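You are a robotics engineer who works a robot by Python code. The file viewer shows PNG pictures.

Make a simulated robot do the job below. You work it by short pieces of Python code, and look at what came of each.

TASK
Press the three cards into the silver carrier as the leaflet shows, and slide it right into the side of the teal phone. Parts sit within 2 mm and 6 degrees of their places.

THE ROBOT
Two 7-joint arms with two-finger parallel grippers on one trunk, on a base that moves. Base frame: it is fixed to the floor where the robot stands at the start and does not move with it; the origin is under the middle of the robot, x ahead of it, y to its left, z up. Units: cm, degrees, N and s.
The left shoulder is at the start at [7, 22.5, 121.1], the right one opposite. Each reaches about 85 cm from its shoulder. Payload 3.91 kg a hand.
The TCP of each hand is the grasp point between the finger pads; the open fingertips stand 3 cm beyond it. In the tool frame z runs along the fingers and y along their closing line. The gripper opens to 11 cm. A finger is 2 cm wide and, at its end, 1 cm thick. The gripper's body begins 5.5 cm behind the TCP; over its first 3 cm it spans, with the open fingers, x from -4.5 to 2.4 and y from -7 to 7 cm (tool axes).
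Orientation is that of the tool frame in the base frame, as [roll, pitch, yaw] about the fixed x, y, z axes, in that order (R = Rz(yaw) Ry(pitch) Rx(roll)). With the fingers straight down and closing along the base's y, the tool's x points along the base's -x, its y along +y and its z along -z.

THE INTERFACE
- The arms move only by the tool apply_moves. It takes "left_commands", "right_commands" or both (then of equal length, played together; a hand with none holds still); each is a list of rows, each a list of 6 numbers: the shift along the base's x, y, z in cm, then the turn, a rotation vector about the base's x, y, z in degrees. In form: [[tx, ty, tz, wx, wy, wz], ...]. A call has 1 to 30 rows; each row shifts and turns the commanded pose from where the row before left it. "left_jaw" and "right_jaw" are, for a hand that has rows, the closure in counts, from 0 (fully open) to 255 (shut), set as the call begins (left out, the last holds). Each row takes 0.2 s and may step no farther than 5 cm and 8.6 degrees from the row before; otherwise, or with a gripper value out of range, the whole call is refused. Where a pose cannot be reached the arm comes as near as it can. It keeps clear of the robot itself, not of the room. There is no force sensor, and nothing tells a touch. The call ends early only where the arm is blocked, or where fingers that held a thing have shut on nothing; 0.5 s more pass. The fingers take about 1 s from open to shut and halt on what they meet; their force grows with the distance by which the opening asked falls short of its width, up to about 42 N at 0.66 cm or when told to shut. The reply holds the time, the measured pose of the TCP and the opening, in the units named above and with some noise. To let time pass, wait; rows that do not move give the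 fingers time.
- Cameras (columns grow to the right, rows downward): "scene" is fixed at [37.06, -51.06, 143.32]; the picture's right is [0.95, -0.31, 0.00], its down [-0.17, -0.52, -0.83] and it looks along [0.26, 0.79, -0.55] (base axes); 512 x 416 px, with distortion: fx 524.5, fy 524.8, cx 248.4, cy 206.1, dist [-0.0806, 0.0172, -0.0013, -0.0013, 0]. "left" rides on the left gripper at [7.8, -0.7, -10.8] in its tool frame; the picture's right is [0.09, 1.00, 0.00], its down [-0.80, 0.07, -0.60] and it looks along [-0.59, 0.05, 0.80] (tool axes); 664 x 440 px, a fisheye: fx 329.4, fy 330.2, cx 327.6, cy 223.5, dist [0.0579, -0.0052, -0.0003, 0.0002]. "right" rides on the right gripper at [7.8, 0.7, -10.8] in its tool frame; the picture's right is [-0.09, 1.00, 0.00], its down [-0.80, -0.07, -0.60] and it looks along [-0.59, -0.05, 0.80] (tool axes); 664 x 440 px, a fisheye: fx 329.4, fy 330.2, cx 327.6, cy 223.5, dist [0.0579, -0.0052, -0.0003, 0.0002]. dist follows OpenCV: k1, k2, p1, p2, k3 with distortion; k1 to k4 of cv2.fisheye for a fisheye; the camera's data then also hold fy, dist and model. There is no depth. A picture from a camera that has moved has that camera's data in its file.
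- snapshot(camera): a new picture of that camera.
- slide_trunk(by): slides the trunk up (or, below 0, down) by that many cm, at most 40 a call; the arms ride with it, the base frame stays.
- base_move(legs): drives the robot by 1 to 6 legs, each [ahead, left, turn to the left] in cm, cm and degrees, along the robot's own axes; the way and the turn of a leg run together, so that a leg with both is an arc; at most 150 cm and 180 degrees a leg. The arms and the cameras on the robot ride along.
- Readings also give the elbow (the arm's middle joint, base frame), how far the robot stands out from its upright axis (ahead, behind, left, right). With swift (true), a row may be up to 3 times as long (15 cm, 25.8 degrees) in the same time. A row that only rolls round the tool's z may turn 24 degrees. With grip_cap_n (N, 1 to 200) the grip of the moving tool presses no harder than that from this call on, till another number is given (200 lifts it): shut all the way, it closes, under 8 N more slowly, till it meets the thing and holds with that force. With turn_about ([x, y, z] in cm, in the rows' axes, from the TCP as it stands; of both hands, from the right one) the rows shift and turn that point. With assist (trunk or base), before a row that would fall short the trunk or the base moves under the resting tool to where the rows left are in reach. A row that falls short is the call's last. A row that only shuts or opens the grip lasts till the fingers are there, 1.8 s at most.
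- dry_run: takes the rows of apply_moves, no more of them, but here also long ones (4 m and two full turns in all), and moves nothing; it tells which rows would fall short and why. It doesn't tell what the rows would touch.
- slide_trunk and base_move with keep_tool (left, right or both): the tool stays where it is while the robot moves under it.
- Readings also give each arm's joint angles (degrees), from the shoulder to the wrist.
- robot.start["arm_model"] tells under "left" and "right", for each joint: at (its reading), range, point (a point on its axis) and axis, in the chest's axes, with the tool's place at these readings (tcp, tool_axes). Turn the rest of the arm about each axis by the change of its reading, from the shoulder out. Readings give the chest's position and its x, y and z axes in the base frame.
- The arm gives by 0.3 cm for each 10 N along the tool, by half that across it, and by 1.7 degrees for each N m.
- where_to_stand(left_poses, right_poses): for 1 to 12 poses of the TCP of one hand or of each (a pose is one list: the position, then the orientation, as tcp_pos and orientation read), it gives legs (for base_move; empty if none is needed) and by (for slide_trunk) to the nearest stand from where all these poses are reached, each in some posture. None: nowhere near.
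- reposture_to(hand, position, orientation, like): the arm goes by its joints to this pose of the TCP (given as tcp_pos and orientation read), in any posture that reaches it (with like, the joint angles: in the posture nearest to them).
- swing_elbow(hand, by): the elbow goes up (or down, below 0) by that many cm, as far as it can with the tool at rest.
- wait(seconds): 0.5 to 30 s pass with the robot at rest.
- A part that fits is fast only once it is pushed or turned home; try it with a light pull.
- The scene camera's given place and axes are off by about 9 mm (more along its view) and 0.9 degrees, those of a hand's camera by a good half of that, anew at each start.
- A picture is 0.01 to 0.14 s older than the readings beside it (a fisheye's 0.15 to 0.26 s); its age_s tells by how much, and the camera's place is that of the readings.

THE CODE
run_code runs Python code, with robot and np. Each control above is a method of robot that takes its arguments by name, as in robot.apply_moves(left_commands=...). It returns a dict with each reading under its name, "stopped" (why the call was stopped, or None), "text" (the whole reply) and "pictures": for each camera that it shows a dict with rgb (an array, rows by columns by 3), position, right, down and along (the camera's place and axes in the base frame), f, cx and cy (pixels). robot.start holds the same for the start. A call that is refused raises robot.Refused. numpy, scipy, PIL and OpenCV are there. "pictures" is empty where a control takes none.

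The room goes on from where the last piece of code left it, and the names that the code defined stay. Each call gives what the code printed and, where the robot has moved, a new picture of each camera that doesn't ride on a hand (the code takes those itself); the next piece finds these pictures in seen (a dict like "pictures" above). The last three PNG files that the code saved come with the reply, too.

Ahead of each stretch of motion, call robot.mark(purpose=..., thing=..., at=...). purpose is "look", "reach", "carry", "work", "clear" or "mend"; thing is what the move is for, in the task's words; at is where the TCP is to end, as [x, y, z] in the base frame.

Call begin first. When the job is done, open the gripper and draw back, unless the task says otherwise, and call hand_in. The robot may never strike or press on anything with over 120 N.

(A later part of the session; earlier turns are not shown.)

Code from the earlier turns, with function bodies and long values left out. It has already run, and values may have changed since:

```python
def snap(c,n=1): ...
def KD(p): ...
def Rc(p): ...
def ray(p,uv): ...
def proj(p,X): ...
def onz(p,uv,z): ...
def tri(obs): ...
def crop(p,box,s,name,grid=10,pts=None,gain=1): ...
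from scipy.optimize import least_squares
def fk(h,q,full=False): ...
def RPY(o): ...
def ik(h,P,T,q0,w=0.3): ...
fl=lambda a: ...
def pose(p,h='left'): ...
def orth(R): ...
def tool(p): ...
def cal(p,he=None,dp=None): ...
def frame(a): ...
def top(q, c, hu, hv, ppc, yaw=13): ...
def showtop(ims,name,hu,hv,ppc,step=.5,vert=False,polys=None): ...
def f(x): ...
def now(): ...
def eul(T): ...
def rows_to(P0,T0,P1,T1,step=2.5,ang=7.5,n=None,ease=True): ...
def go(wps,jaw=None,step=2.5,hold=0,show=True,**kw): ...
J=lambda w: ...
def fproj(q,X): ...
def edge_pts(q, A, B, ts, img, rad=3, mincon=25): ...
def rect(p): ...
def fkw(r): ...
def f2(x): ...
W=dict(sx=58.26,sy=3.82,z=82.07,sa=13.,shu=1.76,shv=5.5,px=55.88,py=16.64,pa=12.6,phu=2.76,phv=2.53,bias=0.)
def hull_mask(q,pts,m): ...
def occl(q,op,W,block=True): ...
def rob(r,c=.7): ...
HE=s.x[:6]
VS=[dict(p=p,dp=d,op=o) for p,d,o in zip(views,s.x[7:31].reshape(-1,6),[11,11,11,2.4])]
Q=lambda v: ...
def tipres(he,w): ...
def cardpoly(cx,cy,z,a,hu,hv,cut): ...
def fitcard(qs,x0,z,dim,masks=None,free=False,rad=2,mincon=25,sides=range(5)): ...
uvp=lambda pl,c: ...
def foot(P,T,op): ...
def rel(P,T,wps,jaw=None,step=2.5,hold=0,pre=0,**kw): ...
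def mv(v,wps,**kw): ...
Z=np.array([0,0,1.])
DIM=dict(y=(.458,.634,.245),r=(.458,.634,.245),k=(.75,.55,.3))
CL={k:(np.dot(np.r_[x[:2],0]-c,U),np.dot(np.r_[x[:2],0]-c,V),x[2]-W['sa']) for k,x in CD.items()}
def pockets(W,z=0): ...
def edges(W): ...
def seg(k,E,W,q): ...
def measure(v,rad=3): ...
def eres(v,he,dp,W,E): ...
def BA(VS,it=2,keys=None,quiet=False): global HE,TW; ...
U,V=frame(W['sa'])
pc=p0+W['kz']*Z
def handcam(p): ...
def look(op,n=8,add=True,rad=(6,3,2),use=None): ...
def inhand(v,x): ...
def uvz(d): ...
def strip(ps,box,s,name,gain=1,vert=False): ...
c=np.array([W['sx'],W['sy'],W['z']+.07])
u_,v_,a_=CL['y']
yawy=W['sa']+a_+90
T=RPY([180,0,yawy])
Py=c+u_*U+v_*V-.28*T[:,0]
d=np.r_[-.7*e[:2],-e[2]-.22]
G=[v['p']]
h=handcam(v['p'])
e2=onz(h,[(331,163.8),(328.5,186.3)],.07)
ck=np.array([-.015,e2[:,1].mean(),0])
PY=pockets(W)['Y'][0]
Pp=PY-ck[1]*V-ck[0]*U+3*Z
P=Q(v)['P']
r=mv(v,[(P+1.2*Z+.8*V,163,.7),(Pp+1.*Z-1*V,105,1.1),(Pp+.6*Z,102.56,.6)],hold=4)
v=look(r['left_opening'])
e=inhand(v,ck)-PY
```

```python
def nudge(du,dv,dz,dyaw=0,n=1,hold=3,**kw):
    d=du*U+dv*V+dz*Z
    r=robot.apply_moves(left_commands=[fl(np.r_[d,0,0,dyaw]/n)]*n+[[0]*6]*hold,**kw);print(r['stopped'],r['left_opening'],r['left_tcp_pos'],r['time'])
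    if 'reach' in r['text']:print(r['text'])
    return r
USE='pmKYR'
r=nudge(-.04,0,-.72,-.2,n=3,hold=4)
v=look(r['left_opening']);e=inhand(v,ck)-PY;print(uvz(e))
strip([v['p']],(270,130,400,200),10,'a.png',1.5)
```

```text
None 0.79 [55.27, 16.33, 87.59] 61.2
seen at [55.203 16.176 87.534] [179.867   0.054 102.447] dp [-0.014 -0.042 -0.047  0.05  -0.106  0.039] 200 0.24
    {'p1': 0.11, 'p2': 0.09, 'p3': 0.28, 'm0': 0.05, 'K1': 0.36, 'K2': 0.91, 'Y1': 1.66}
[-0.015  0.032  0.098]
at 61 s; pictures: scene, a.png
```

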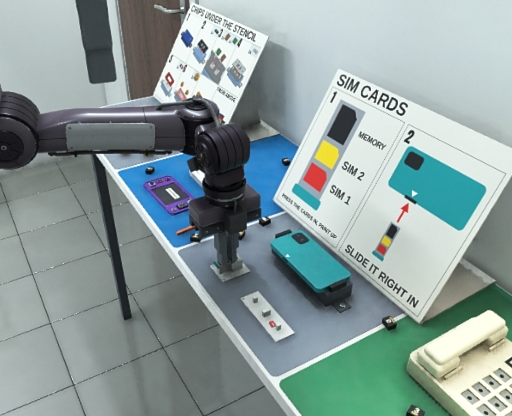

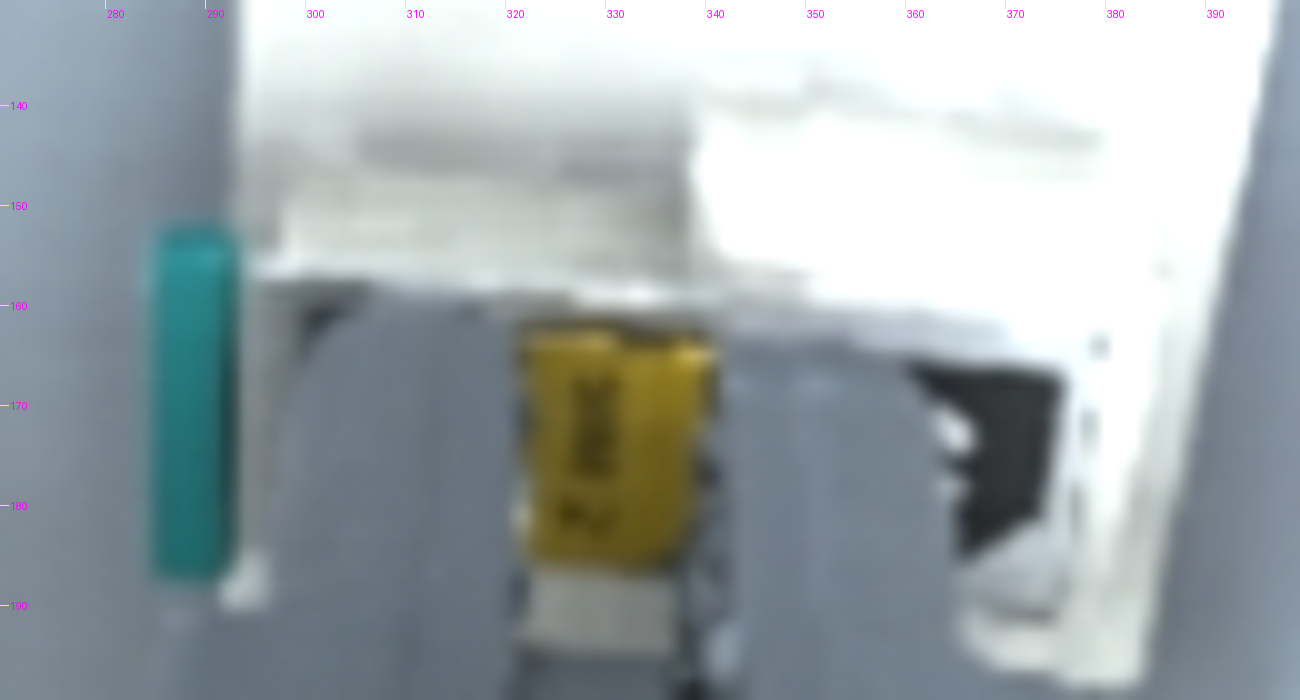

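```python
r=nudge(0,-.015,-.12,hold=2)
v=look(r['left_opening']);e=inhand(v,ck)-PY;print(uvz(e));G=[v['p']]
if -.05<uvz(e)[0]<.03 and abs(uvz(e)[1])<.045:
    r=robot.apply_moves(left_commands=[[0]*6]*3+[[0,0,.3,0,0,0]]*2+[[0]*6],left_jaw=J(1.3));print(r['stopped'],r['left_opening'])
    HELD=None;v=look(1.3,add=False,use='pmKR');G.append(v['p'])
    showtop([top(Q(v),pc,3,1.5,160,W['sa'])*1.5],'b.png',3,1.5,160,polys=[uvp(pl,pc) for C,pl in pockets(W).values()])
strip(G,(275,140,395,200),9,'a.png',1.5,True)
```

```text
None 0.79 [55.14, 16.23, 87.3] 61.8
seen at [55.173 16.194 87.391] [179.713   0.012 102.462] dp [-0.125 -0.031 -0.016  0.039 -0.091  0.039] 193 0.16
    {'p1': 0.55, 'p2': 0.05, 'p3': 0.15, 'm0': 0.05, 'K1': 0.65, 'K2': 0.21}
[-0.033  0.058 -0.045]
at 62 s; pictures: scene, a.png
```

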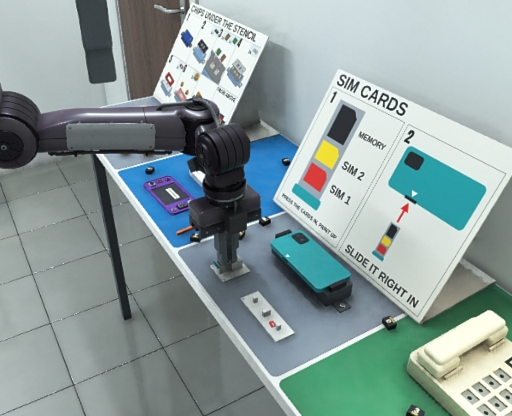

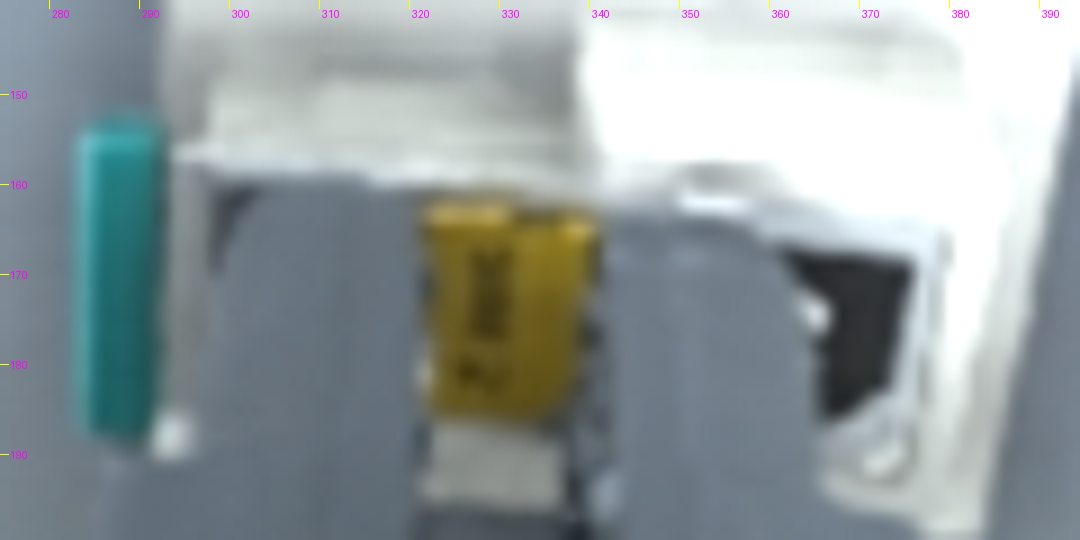

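```python
r=robot.apply_moves(left_commands=[[0]*6]*3+[[0,0,.3,0,0,0]]*3+[[0]*6],left_jaw=J(1.3));print(r['stopped'],r['left_opening'])
HELD=None;v=look(1.3,add=False,use='pmKR')
showtop([top(Q(v),pc,3,1.5,160,W['sa'])*1.5],'b.png',3,1.5,160,polys=[uvp(pl,pc) for C,pl in pockets(W).values()])
strip([v['p']],(275,135,395,195),10,'a.png',1.5,True)
```

```text
None 1.28
seen at [55.285 16.189 88.191] [179.876   0.065 102.443] dp [-0.045 -0.027 -0.183  0.057 -0.095  0.014] 201 0.23
    {'p1': 0.06, 'p2': 0.17, 'p3': 0.45, 'm0': 0.05, 'K1': 0.04, 'K2': 0.23, 'R1': 0.44}
at 64 s; pictures: scene, b.png, a.png
```

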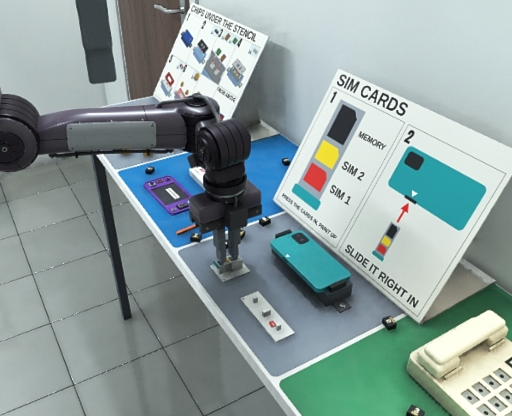

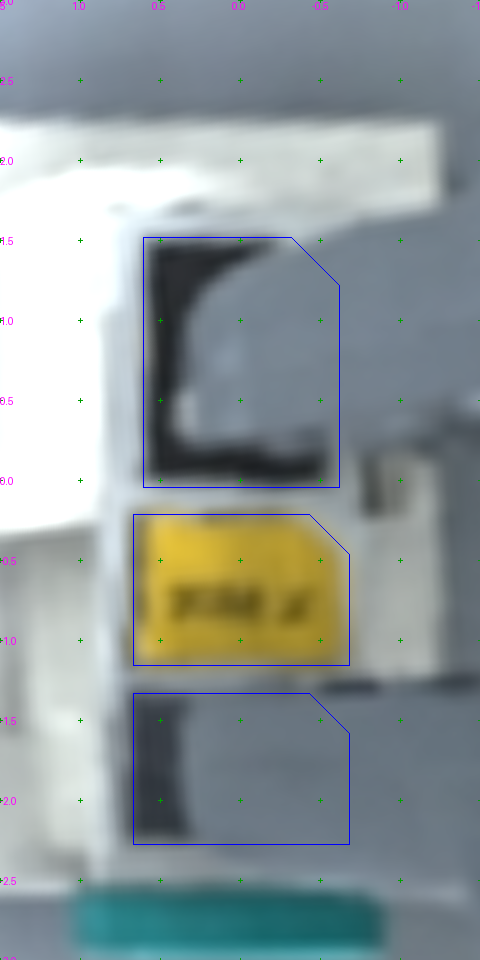

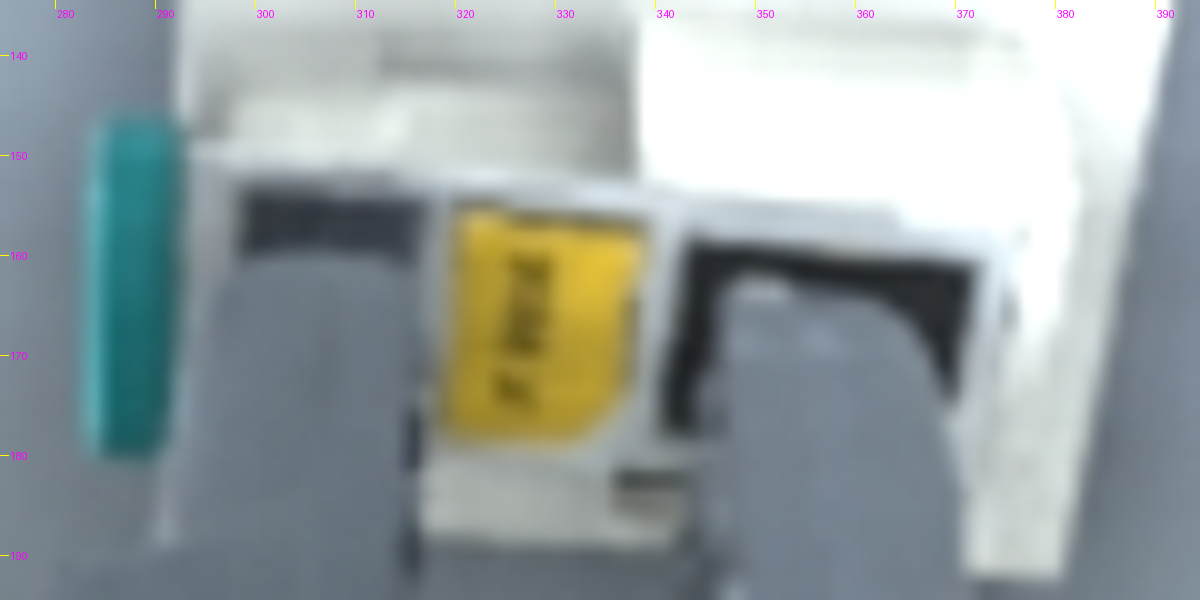

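```python
def press(v,PC,yaw,thing,away):
    robot.mark(purpose='work',thing=thing,at=fl(PC+3*Z))
    r=mv(v,[(PC+3.45*Z,yaw,.12),(PC+(3-.5)*Z,yaw,.25)],jaw=255,grip_cap_n=20,hold=3)
    v1=look(0,add=False,use='pm');print(uvz(Q(v1)['P']-3*Z-PC))
    robot.mark(purpose='clear',thing=thing,at=fl(PC+4.3*Z+away))
    r=rel(PC+2.5*Z,RPY([180,0,yaw]),[(PC+3.7*Z,yaw,.6),(PC+4.3*Z+away,yaw,.8)],hold=1)
    return v1,look(0,add=False,use='pm')
vb=v;v1,v=press(v,PY,102.56,'the yellow card',-1.3*V)
strip([v1['p'],v['p']],(270,120,400,190),8,'a.png',1.4,True)
showtop([top(Q(x),pc,3,1.5,160,W['sa'])*1.3 for x in(vb,v)],'b.png',3,1.5,160,polys=[uvp(pl,pc) for C,pl in pockets(W).values()])
```

```text
aim [55.161 16.397 86.935] [180.     0.   102.56] read [55.19, 16.41, 87.41] [179.9, 0.0, 102.3] open 0.01 [14.1, 5.1, -5.0, 73.9, -67.9, -83.2, -6.2] trunk [-88.5, 5.5] t 66.1
seen at [55.274 16.476 87.369] [179.953   0.05  102.426] dp [-0.151  0.021 -0.068  0.007 -0.049 -0.012] 176 0.24
    {'p1': 0.06, 'p2': 0.04, 'p3': 0.36, 'm0': 0.04}
[ 0.127  0.053 -0.066]
aim [55.445 15.128 88.735] [180.     0.   102.56] read [55.59, 15.15, 88.63] [-179.9, 0.1, 102.4] open 0.01 [14.3, 1.5, -2.3, 75.1, -70.4, -87.8, -5.3] trunk [-88.5, 5.5] t 67.5
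seen at [55.497 15.376 88.687] [-179.937   -0.015  102.464] dp [-0.172  0.27  -0.155  0.041 -0.011  0.029] 187 0.15
    {'p1': 0.08, 'p2': 0.03, 'p3': 0.1, 'm0': 0.05}
at 68 s; pictures: scene, a.png, b.png
```

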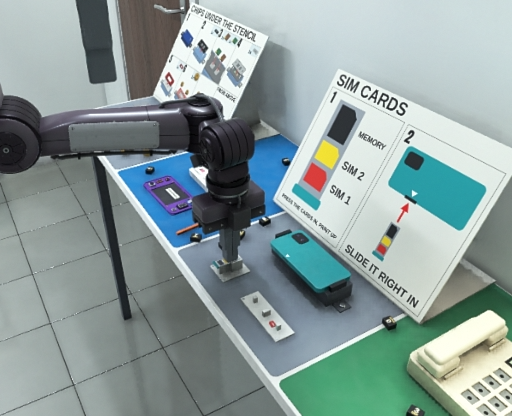

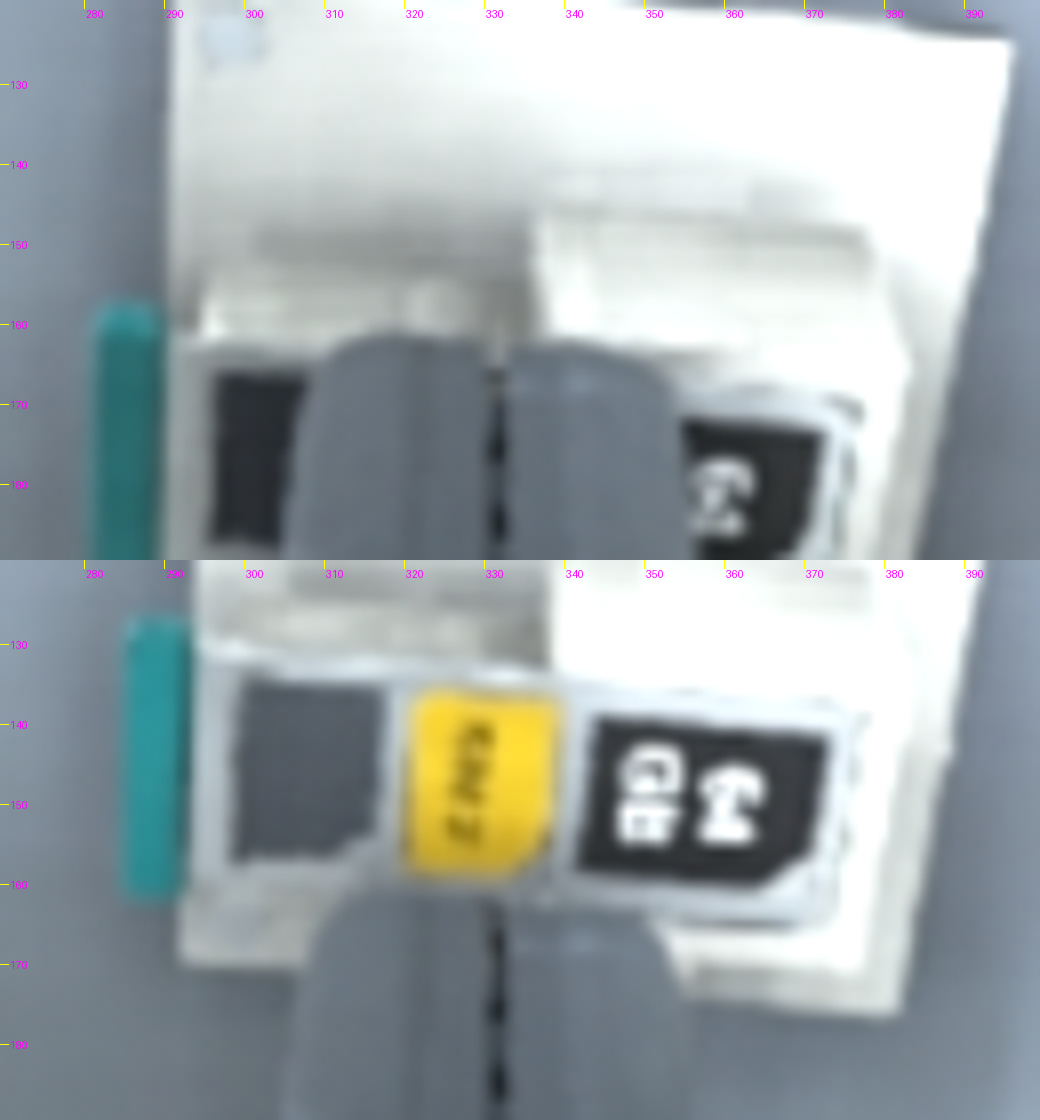

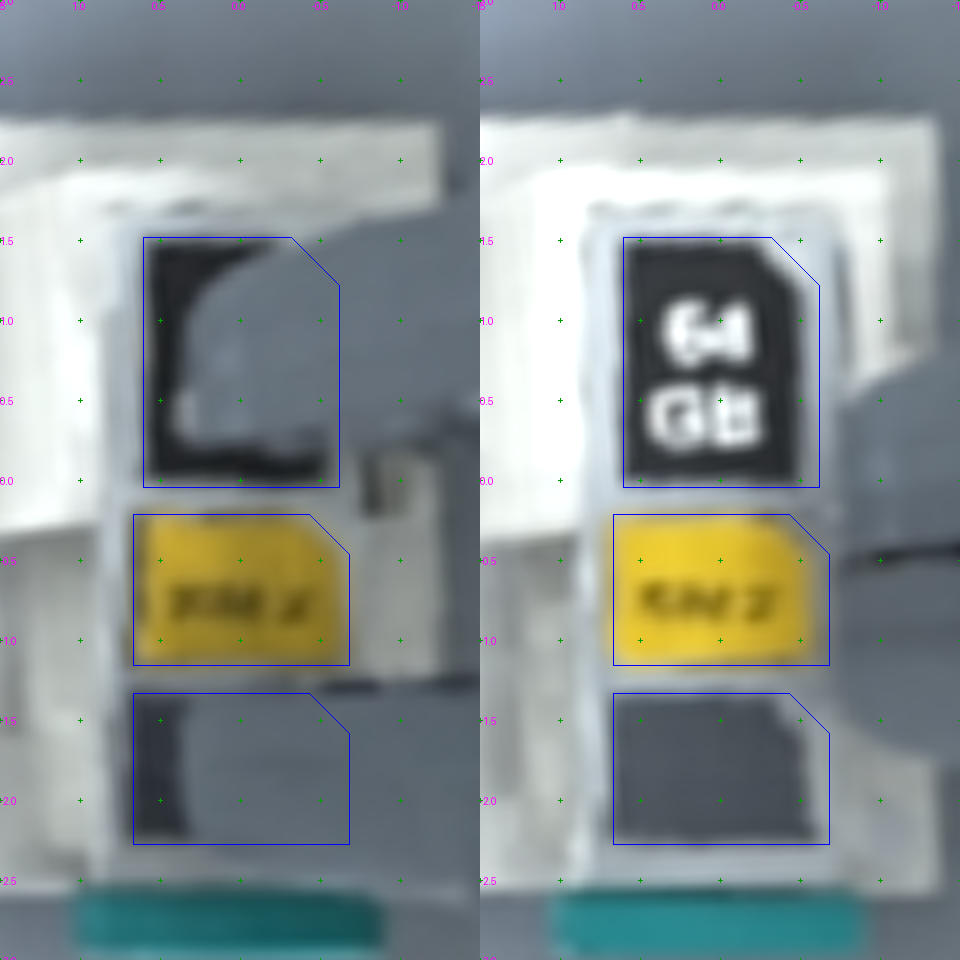

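```python
vY=v
u_,v_,a_=CL['r'];yawr=W['sa']+a_-90;T=RPY([180,0,yawr]);Pr=c+u_*U+v_*V+.25*T[:,0];Pr[2]=W['z']+3
robot.mark(purpose='reach',thing='the red card',at=fl(Pr))
r=mv(v,[(Pr+2.4*Z+.4*V,yawr,2.2),(Pr+1.5*Z,yawr,.5)],jaw=J(1.6),hold=3)
USE='smr';v=look(r['left_opening']);e=uvz(Q(v)['P']-Pr);print(e)
r=nudge(-.6*e[0],-.6*e[1],.25-e[2],n=3,hold=2)
v=look(r['left_opening']);e=uvz(Q(v)['P']-Pr);print(e)
crop(v['p'],(270,110,400,230),8,'a.png',gain=1.4)
```

```text
aim [58.34   1.808 86.792] [180.      0.     98.433] read [58.22, 1.52, 87.03] [179.9, -0.2, 98.6] open 1.6 [27.1, -3.2, -26.8, 57.2, -51.3, -78.5, -5.2] trunk [-88.5, 5.5] t 70.0
seen at [58.164  1.638 87.103] [179.788  -0.084  98.667] dp [-0.076  0.053 -0.018 -0.053 -0.105  0.038] 369 0.14
    {'s0': 0.16, 's1': -0.04, 's2': 0.05, 's3': 0.05, 'r0': -0.35, 'r1': 0.05, 'r2': -0.15, 'r4': 0.01, 'm0': 0.05}
[-0.209 -0.127  1.811]
None 1.6 [58.21, 1.71, 85.56] 71.7
seen at [58.39   1.724 85.506] [179.776  -0.109  98.655] dp [-0.016  0.106  0.069 -0.038 -0.19   0.018] 368 0.15
    {'s0': 0.04, 's1': -0.05, 's2': 0.05, 's3': 0.05, 'r0': -0.35, 'r1': 0.06, 'r2': -0.35, 'r4': 0.55, 'm0': 0.05}
[ 0.031 -0.093  0.214]
at 72 s; pictures: scene, a.png
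```

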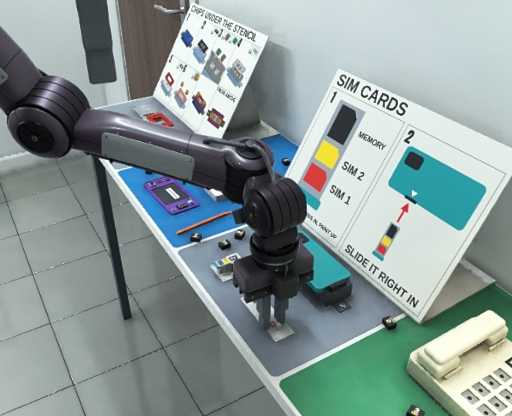

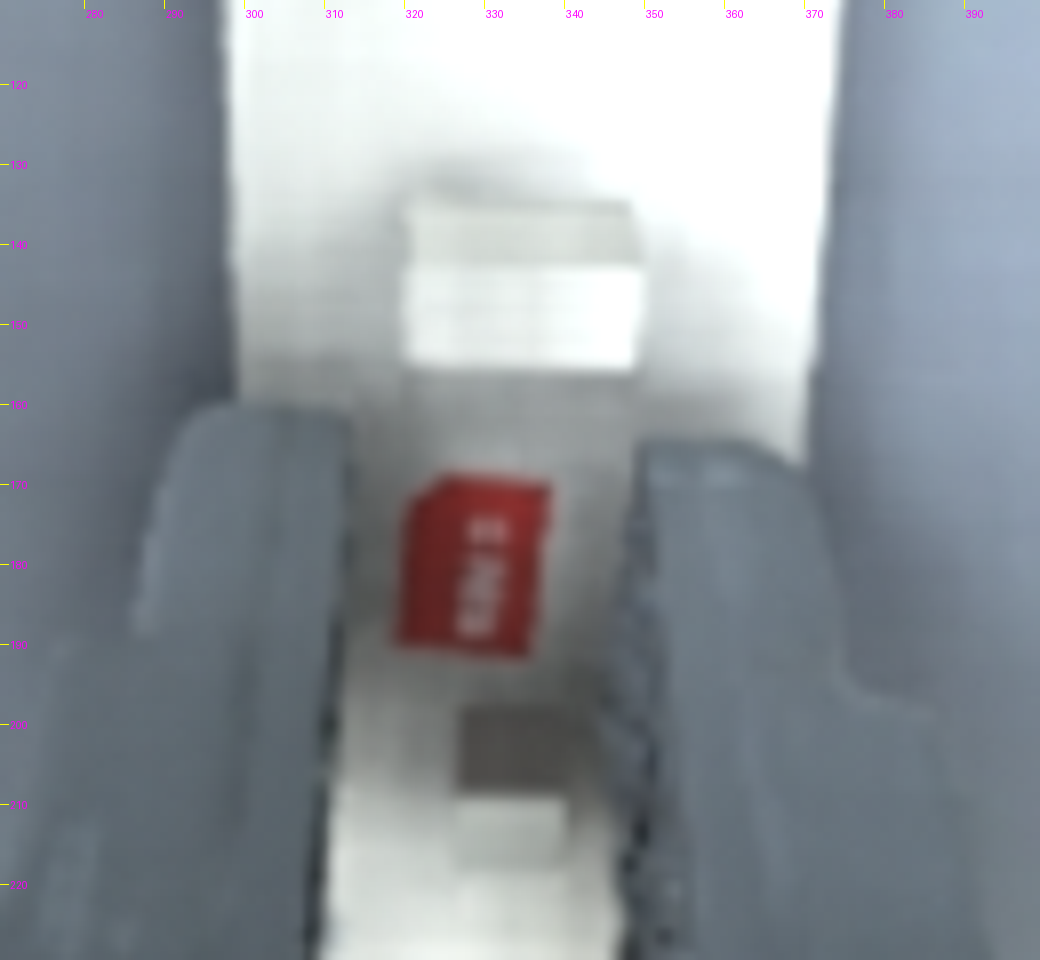

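```python
d=-.03*U+.08*V
r=robot.apply_moves(left_commands=[fl(np.r_[d[:2],-.12,0,0,0]),[0,0,-.32,0,0,0]]+[[0]*6]*2)
v=look(1.6);print(uvz(Q(v)['P']-Pr));G=[v['p']]
if Q(v)['P'][2]-Pr[2]<.055:
    r=robot.apply_moves(left_commands=[[0]*6]*6,left_jaw=255,grip_cap_n=4);print(r['stopped'],r['left_opening'])
    v=look(r['left_opening'],use='sm');G.append(v['p'])
    if .75<r['left_opening']<.92:
        robot.mark(purpose='carry',thing='the red card',at=fl(pockets(W)['R'][0]+3*Z-.25*V))
        r=robot.apply_moves(left_commands=[[0,0,.4,0,0,0]]*2+[[0,0,.8,0,0,0]]*2+[[0]*6]);print(r['stopped'],r['left_opening'])
        v=look(r['left_opening'],use='sm');G.append(v['p'])
strip(G,(300,135,365,215),7,'a.png',1.5)
print(robot.dry_run(left_commands=[[0,1,1.5,0,0,10],[-2,7,0,0,0,87],[-2.2,6,0,0,0,87],[0,0,-1.2,0,0,0]])['text'])
```

```text
seen at [58.363  1.82  85.322] [179.767   0.012  98.643] dp [-0.022 -0.023 -0.129 -0.129 -0.217  0.009] 367 0.14
    {'s0': 0.14, 's1': -0.05, 's2': 0.06, 's3': 0.05, 'r0': -0.15, 'r1': 0.16, 'r2': -0.25, 'r4': 0.15, 'm0': 0.05}
[0.026 0.006 0.03 ]
None 0.76
seen at [58.329  1.801 85.29 ] [-179.984    0.038   98.37 ] dp [-0.118  0.019 -0.006  0.024 -0.087  0.022] 317 0.14
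    {'s0': 0.45, 's1': 0.04, 's2': -0.05, 's3': 0.06, 'm0': 0.05}
None 0.76
seen at [58.379  1.878 87.021] [179.955  -0.133  98.446] dp [-0.019  0.099 -0.315  0.063 -0.127  0.082] 306 0.14
    {'s1': 0.0, 's2': -0.05, 's3': 0.05, 'm0': 0.05}
every row is in reach
at 76 s; pictures: scene, a.png
```

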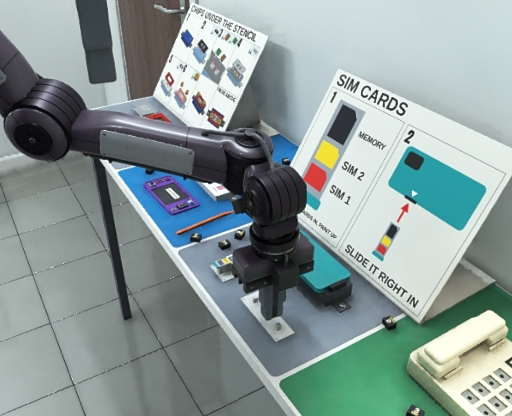

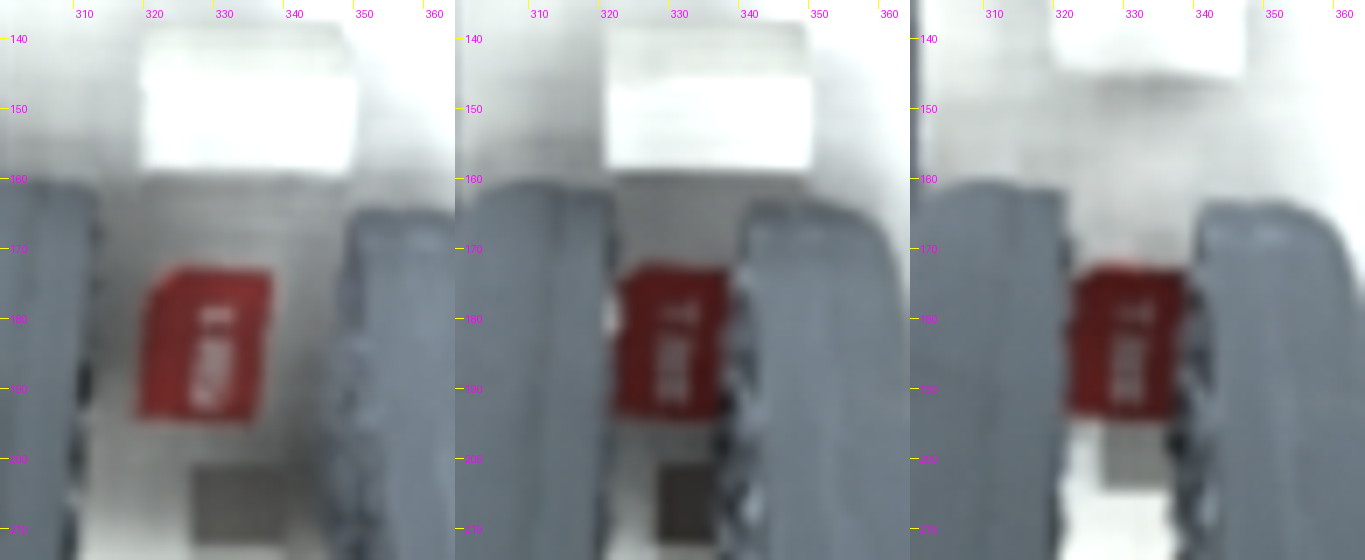

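```python
h=handcam(v['p']);e2=onz(h,[(331,172.9),(328,194.5)],.07);print(e2)
x,n,e=fitcard([h],[0,-.25,180],.07,DIM['r'],mincon=10,sides=[1,4]);print(x,n,e)
ck=np.array([-.015,e2[:,1].mean(),0]);HELD=rect([ck[0],ck[1],.07,0,.46,.63])
def fitW(vs,keys,use,it=3):
    vs=[dict(x,use=use) for x in vs]
    for _ in range(it):
        for x in vs:measure(x,2.5)
        def F(y):
            Wx={**W,**dict(zip(keys,y))};E=edges(Wx);return np.concatenate([rob(eres(x,HE,x['dp'],Wx,E)) for x in vs])
        s=least_squares(F,[W[k] for k in keys]);W.update(zip(keys,s.x))
    print({k:round(float(W[k]),3) for k in keys})
    for x in vs:
        e=eres(x,HE,x['dp'],W,edges(W))*.5;o=0;d={}
        for k,m in x['M'].items():d[k]=round(float(np.median(e[o:o+len(m[0])])),2);o+=len(m[0])
        print(d)
W0=dict(W);fitW([vY],['ku','kv','ka'],'KYR')
PR=pockets(W)['R'][0];ya=W['ka']+270;Pp=PR+ck[1]*V+ck[0]*U+3*Z;P=Q(v)['P']
A=P+1.3*Z+1*V;B=Pp+1.4*Z-.8*V
r=mv(v,[(A,112,.9),((A+B)/2+.3*Z,193,1.1),(B,ya-6,1.1),(Pp+1.*Z,ya,.5)],hold=3)
USE='pmR';v=look(r['left_opening']);e=inhand(v,ck)-PR;print(uvz(e))
strip([v['p']],(240,120,370,200),10,'a.png',1.4)
showtop([top(Q(x),pc,3,1.5,160,W['sa'])*1.3 for x in(vY,v)],'b.png',3,1.5,160,polys=[uvp(pl,pc) for C,pl in pockets(W).values()])
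```

```text
[[ 0.027  0.395  0.07 ]
 [-0.015 -0.854  0.07 ]]
[  0.18   -0.22  183.237   0.458   0.634   0.245   0.145] [13, 9] 0.06657243645155535
{'ku': 0.742, 'kv': 0.019, 'ka': 12.054}
{'K0': -0.21, 'K1': -0.05, 'K2': 0.02, 'K4': -0.81, 'Y0': 0.38, 'Y1': 0.35, 'Y2': 0.27, 'R0': 0.34, 'R1': -0.17, 'R2': 0.16, 'R4': -0.43}
aim [54.103 15.977 88.435] [180.      0.    -77.946] read [53.87, 15.87, 88.72] [179.9, 0.2, -78.2] open 0.76 [3.3, -0.2, -15.2, 87.8, 25.6, -91.2, 91.4] trunk [-88.5, 5.5] t 81.9
seen at [53.981 15.847 88.724] [179.857   0.286 -78.18 ] dp [ 0.108 -0.044 -0.03   0.051 -0.017  0.051] 179 0.15
    {'p0': -0.05, 'p1': 0.14, 'p3': 0.55, 'm0': 0.05, 'R4': -0.05}
[-0.151 -0.085  1.291]
at 82 s; pictures: scene, a.png, b.png
```

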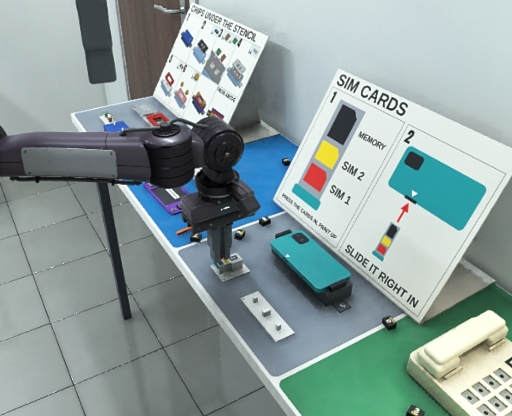

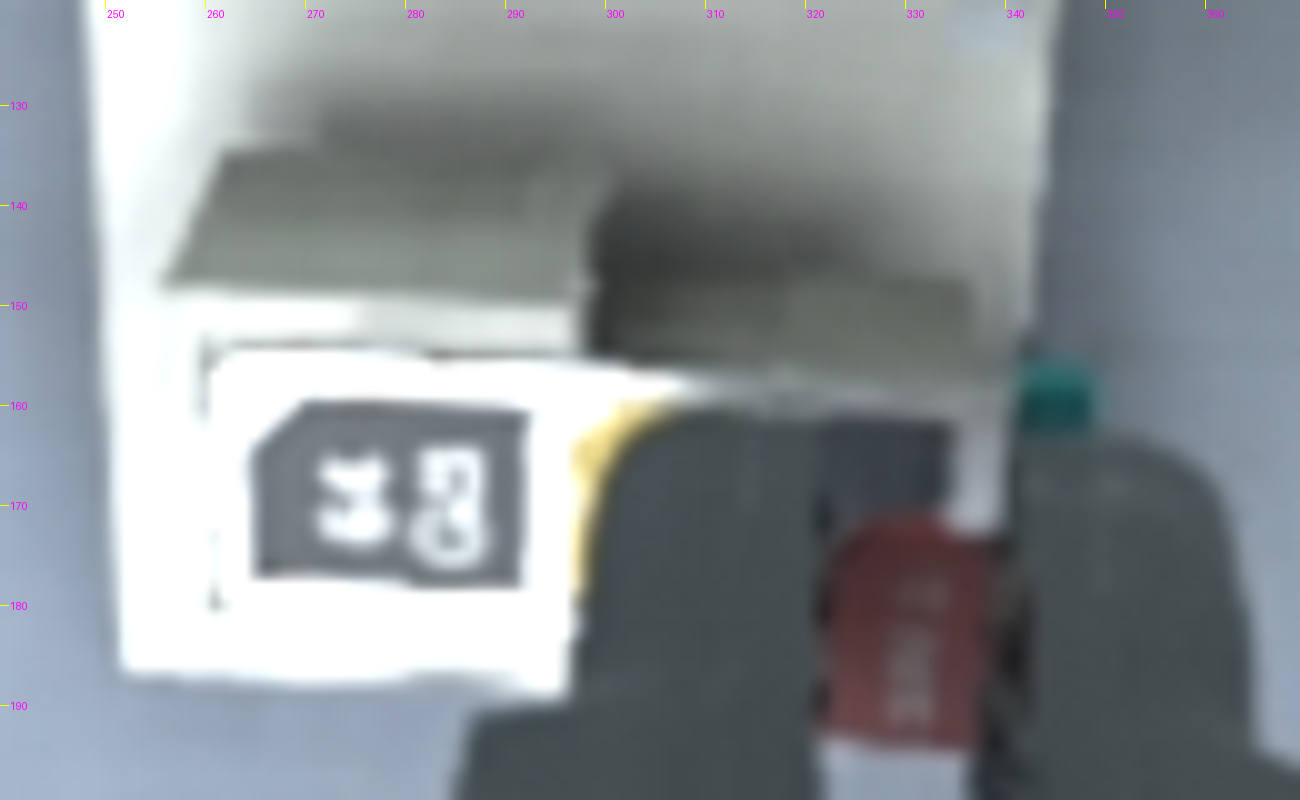

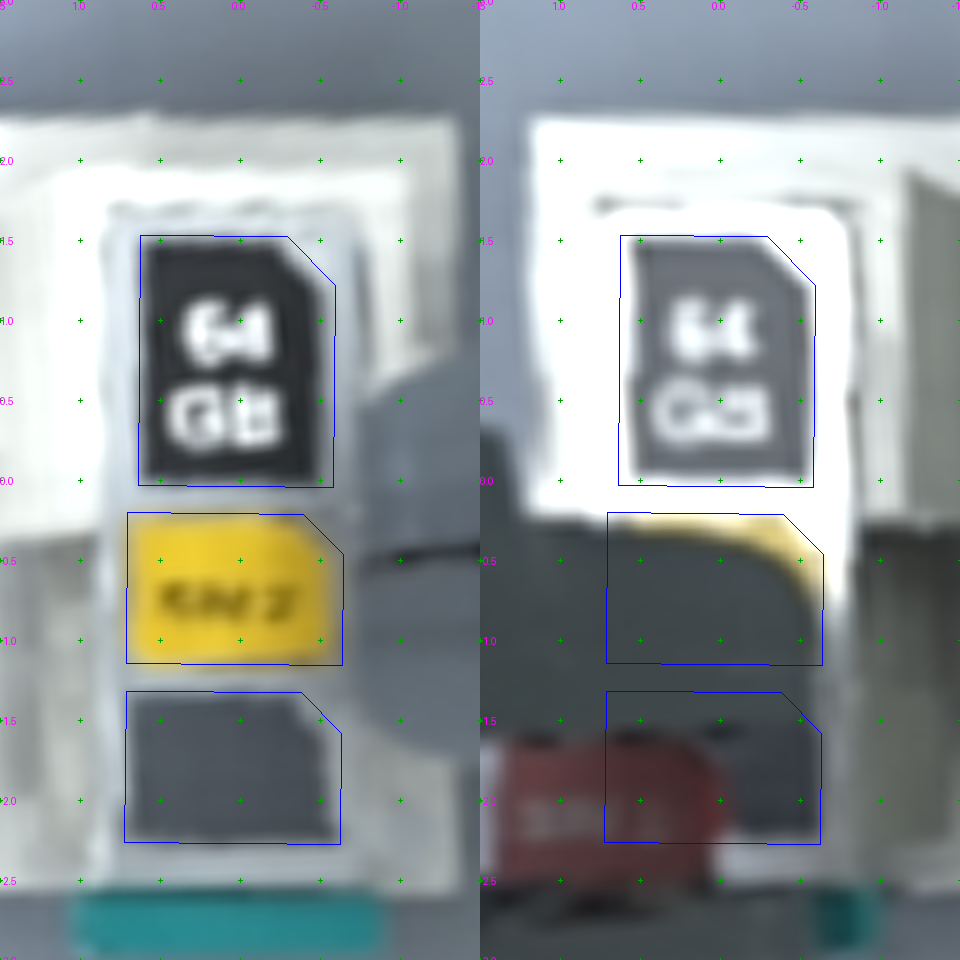

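```python
r=nudge(.09,.05,-.85,.15,n=3,hold=4)
USE='pmKR';v=look(r['left_opening']);e=inhand(v,ck)-PR;print(uvz(e))
strip([v['p']],(250,140,370,205),10,'a.png',1.4)
```

```text
None 0.76 [53.89, 15.87, 88.13] 83.4
seen at [53.966 15.96  88.042] [179.941   0.219 -77.667] dp [ 0.108  0.034 -0.024  0.004 -0.155 -0.029] 218 0.16
    {'p0': 0.04, 'p1': 0.17, 'p3': 0.45, 'm0': 0.04, 'K1': -0.17, 'K2': 0.44, 'K4': 0.02}
[-0.14   0.025  0.608]
at 83 s; pictures: scene, a.png
```

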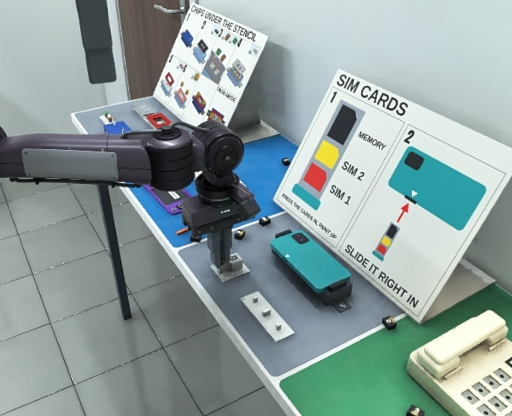

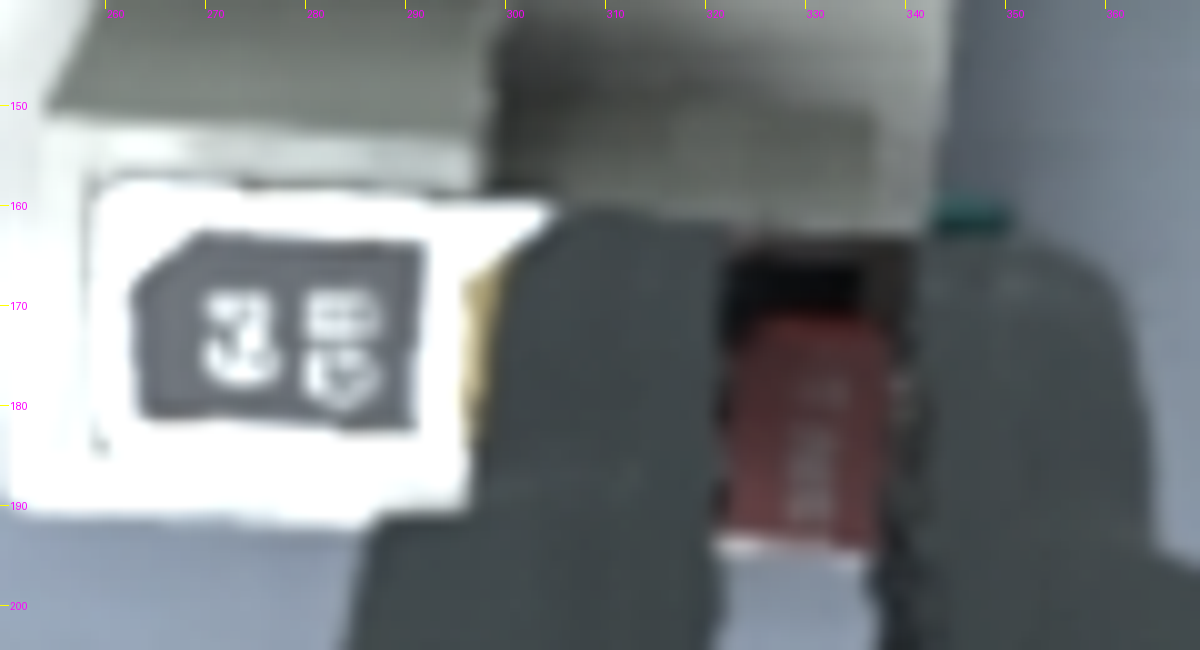

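```python
r=nudge(.14,-.02,-.35,-.1,n=2,hold=4)
v=look(r['left_opening']);e=inhand(v,ck)-PR;print(uvz(e))
def ov(v,box,s,name,gain,key='R'):
    q=Q(v);pts=np.r_[fproj(q,pockets(W,-.04)[key][1]),fproj(q,pockets(W,-.04)['K'][1])];crop(v['p'],box,s,name,pts=pts,gain=gain)
ov(v,(255,145,365,205),11,'a.png',2)
```

```text
None 0.76 [54.2, 15.8, 87.58] 84.8
seen at [54.188 15.945 87.59 ] [179.965   0.159 -77.638] dp [ 0.039  0.063  0.017 -0.028 -0.164 -0.028] 224 0.24
    {'p0': 0.16, 'p1': 0.01, 'p3': 0.44, 'm0': 0.06, 'K1': -0.44, 'K2': 0.64, 'K4': 0.2}
[ 0.075 -0.041  0.155]
at 85 s; pictures: scene, a.png
```

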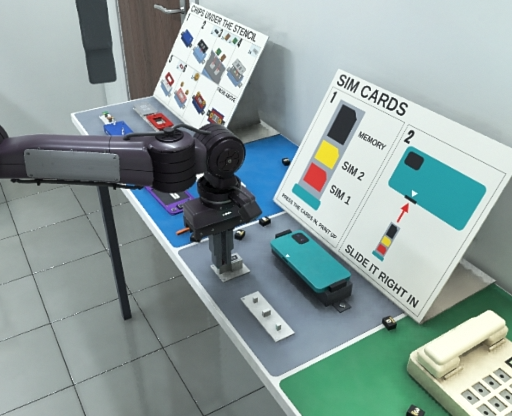

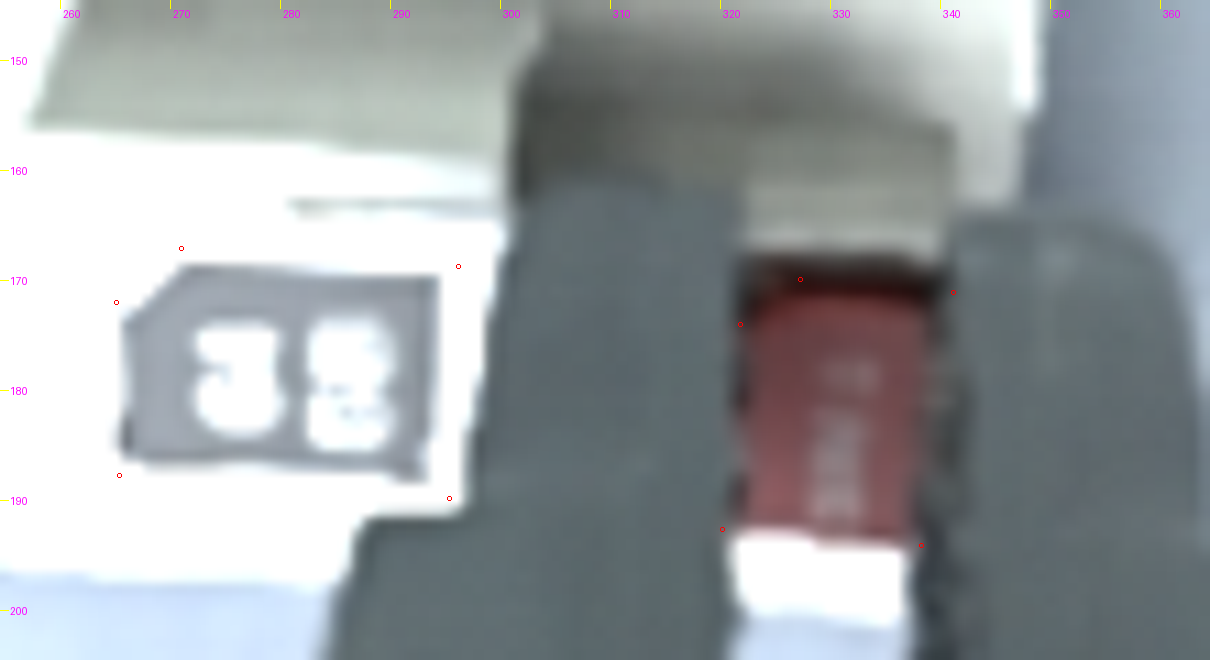

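```python
E=edges(W)
for x in VS[-3:]:
    q=Q(x);img=q['rgb'].min(2);out={}
    for k,ts in dict(K0=(.15,.85),K2=(.15,.85),K1=(.15,.85),K4=(.15,.85),R0=(.08,.3 if x is VS[-3] else .16),R4=(.3,.8)).items():
        A,B=E[k];A=A-.04*Z;B=B-.04*Z
        t,m,n,hi,lo=edge_pts(q,A,B,np.linspace(*ts,12),img,2.5,6)
        if len(t):out[k]=round(float(np.median(((fproj(q,A+(B-A)*t[:,None])-m)*n).sum(1))),2)
    print(out)
print(fitcard([handcam(v['p'])],[0,-.25,180],.07,DIM['r'],mincon=10,sides=[1]))
```

```text
{'K0': -0.65, 'K2': 0.0, 'K1': -0.75, 'K4': -0.45, 'R0': -0.6, 'R4': -0.5}
{'K0': -0.65, 'K2': 0.15, 'K1': -0.6, 'K4': -0.5, 'R0': -0.9, 'R4': 1.9}
{'K0': -1.25, 'K2': 0.4, 'K1': -0.9, 'K4': -0.3, 'R0': -0.0, 'R4': 2.25}
(array([ 35.506,  -2.778, 185.125,   0.458,   0.634,   0.245,   0.152]), [2], np.float64(2.3270170512734722e-11))
at 85 s; pictures: none, as the robot has not moved
```

```python
r=nudge(-.015,.025,-.08,hold=3)
v=look(r['left_opening']);e=inhand(v,ck)-PR;print(uvz(e)-[.045,0,0])
ov(v,(255,145,365,205),11,'a.png',1.6)
```

```text
None 0.76 [54.12, 16.01, 87.61] 85.6
seen at [54.199 15.978 87.546] [179.977   0.243 -77.682] dp [ 0.011  0.03  -0.022  0.017 -0.149  0.14 ] 219 0.17
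    {'p0': 0.14, 'p1': 0.07, 'p3': 0.56, 'm0': 0.04, 'K1': -0.42, 'K2': 0.76, 'K4': 0.46}
[ 0.049 -0.007  0.112]
at 86 s; pictures: scene, a.png
```

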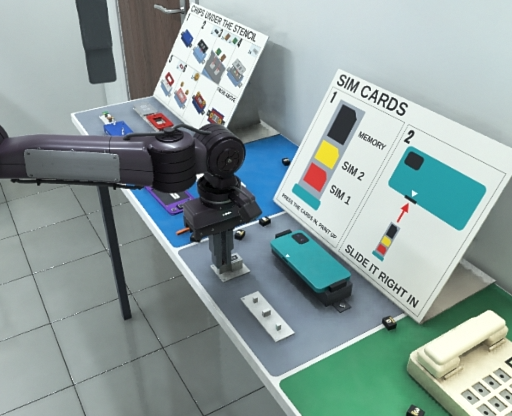

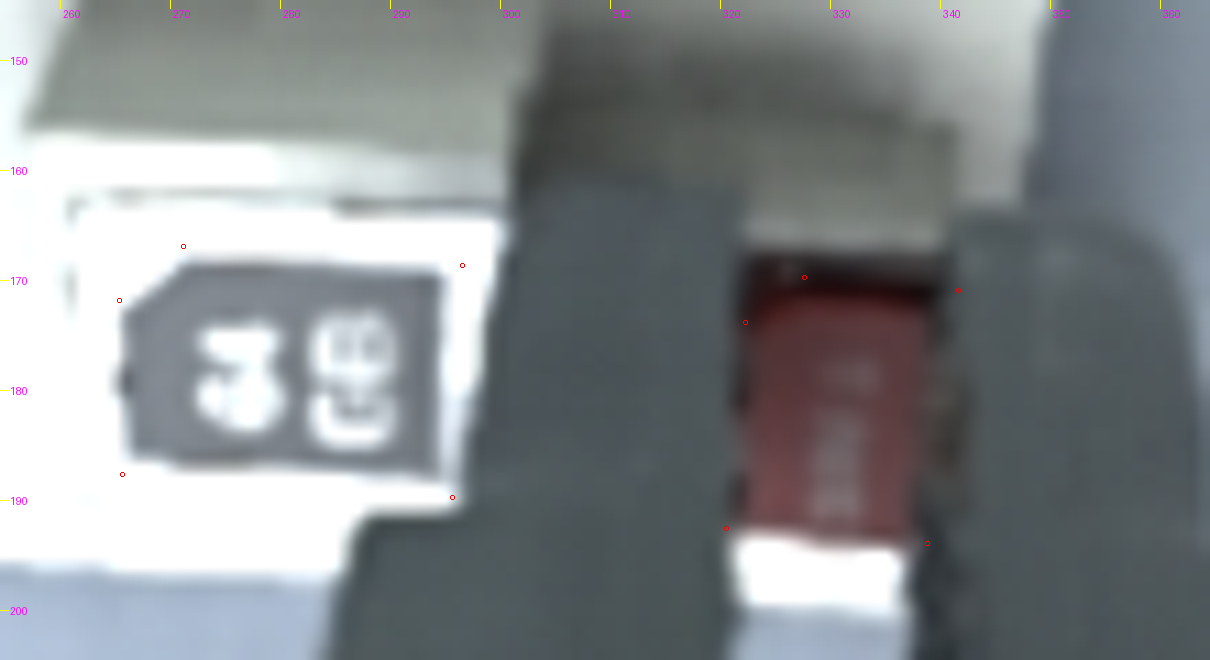

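```python
def relK(v):
    q=Q(v);img=q['rgb'].min(2);out={};E=edges(W)
    for k in('K0','K2','K1','K4'):
        A,B=E[k];A=A-.04*Z;B=B-.04*Z
        t,m,n,hi,lo=edge_pts(q,A,B,np.linspace(.15,.85,12),img,2.5,6)
        out[k]=round(float(np.mean(((fproj(q,A+(B-A)*t[:,None])-m)*n).sum(1))),2)
    return out
print(relK(v))
r=nudge(-.045,0,0,hold=3)
v=look(r['left_opening']);e=uvz(inhand(v,ck)-PR)-[.045,0,0];print(e,relK(v));G=[v['p']]
if abs(e[0])<.028 and abs(e[1])<.035:
    r=robot.apply_moves(left_commands=[[0]*6]*3+[[0,0,.3,0,0,0]]*3+[[0]*6],left_jaw=J(1.3));print(r['stopped'],r['left_opening'])
    HELD=None;v=look(1.3,add=False,use='pm');G.append(v['p'])
    showtop([top(Q(v),pc,3,1.5,160,W['sa'])*1.3],'b.png',3,1.5,160,polys=[uvp(pl,pc) for C,pl in pockets(W).values()])
strip(G,(255,145,365,205),9,'a.png',1.5,True)
```

```text
{'K0': -1.4, 'K2': 0.47, 'K1': -0.92, 'K4': -0.13}
None 0.76 [54.12, 16.01, 87.61] 86.5
seen at [54.204 15.971 87.555] [179.972   0.231 -77.694] dp [ 0.015  0.025 -0.011  0.01  -0.146  0.128] 219 0.18
    {'p0': 0.14, 'p1': 0.03, 'p3': 0.53, 'm0': 0.04, 'K1': -0.51, 'K2': 0.81, 'K4': 0.36}
[ 0.052 -0.015  0.121] {'K0': -1.53, 'K2': 0.54, 'K1': -0.89, 'K4': -0.23}
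at 87 s; pictures: scene, a.png
```

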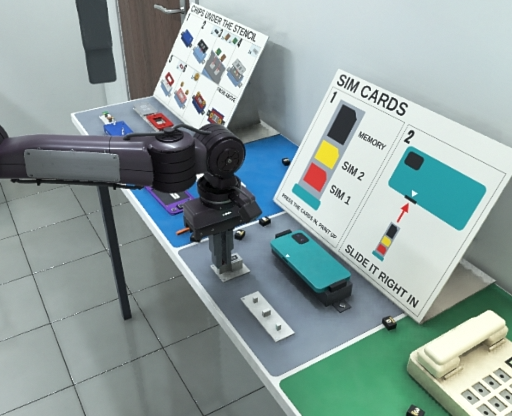

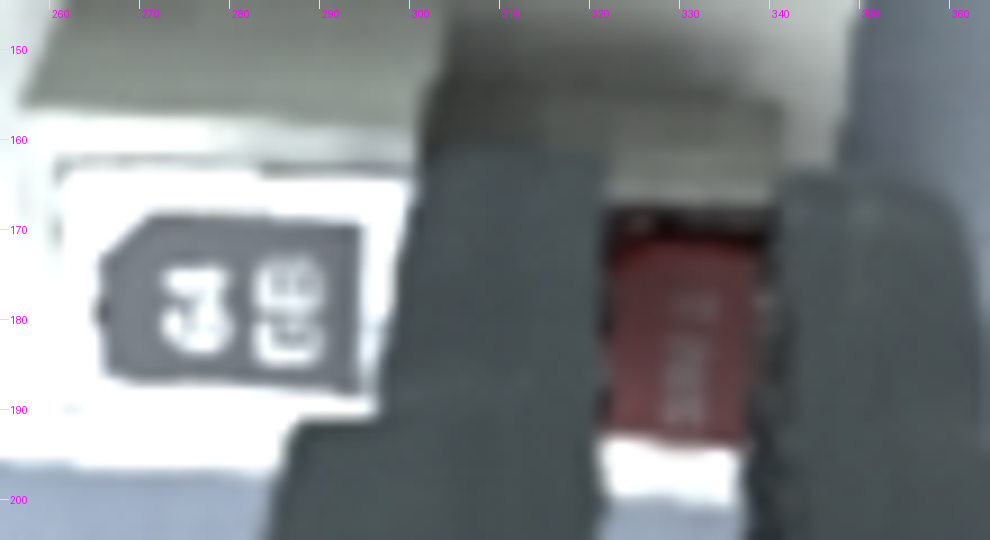

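```python
r=nudge(-.04,0.005,0,hold=3)
v=look(r['left_opening']);k_=relK(v);e=uvz(inhand(v,ck)-PR)-[.015+((k_['K2']-k_['K0'])/2-.11)/20,0,0];print(e,k_);G=[v['p']]
if abs(e[0])<.028 and abs(e[1])<.035:
    r=robot.apply_moves(left_commands=[[0]*6]*3+[[0,0,.3,0,0,0]]*3+[[0]*6],left_jaw=J(1.3));print(r['stopped'],r['left_opening'])
    HELD=None;v=look(1.3,add=False,use='pm');G.append(v['p'])
    showtop([top(Q(v),pc,3,1.5,160,W['sa'])*1.3],'b.png',3,1.5,160,polys=[uvp(pl,pc) for C,pl in pockets(W).values()])
strip(G,(255,145,365,205),9,'a.png',1.5,True)
```

```text
None 0.76 [54.13, 16.03, 87.64] 87.4
seen at [54.207 15.983 87.59 ] [179.991   0.226 -77.683] dp [ 0.008  0.016 -0.006  0.009 -0.163  0.14 ] 220 0.16
    {'p0': 0.14, 'p1': 0.04, 'p3': 0.67, 'm0': 0.05, 'K1': -0.36, 'K2': 1.09, 'K4': 0.17}
[ 0.033 -0.005  0.156] {'K0': -1.55, 'K2': 0.89, 'K1': -0.94, 'K4': -0.21}
at 87 s; pictures: scene, a.png
```

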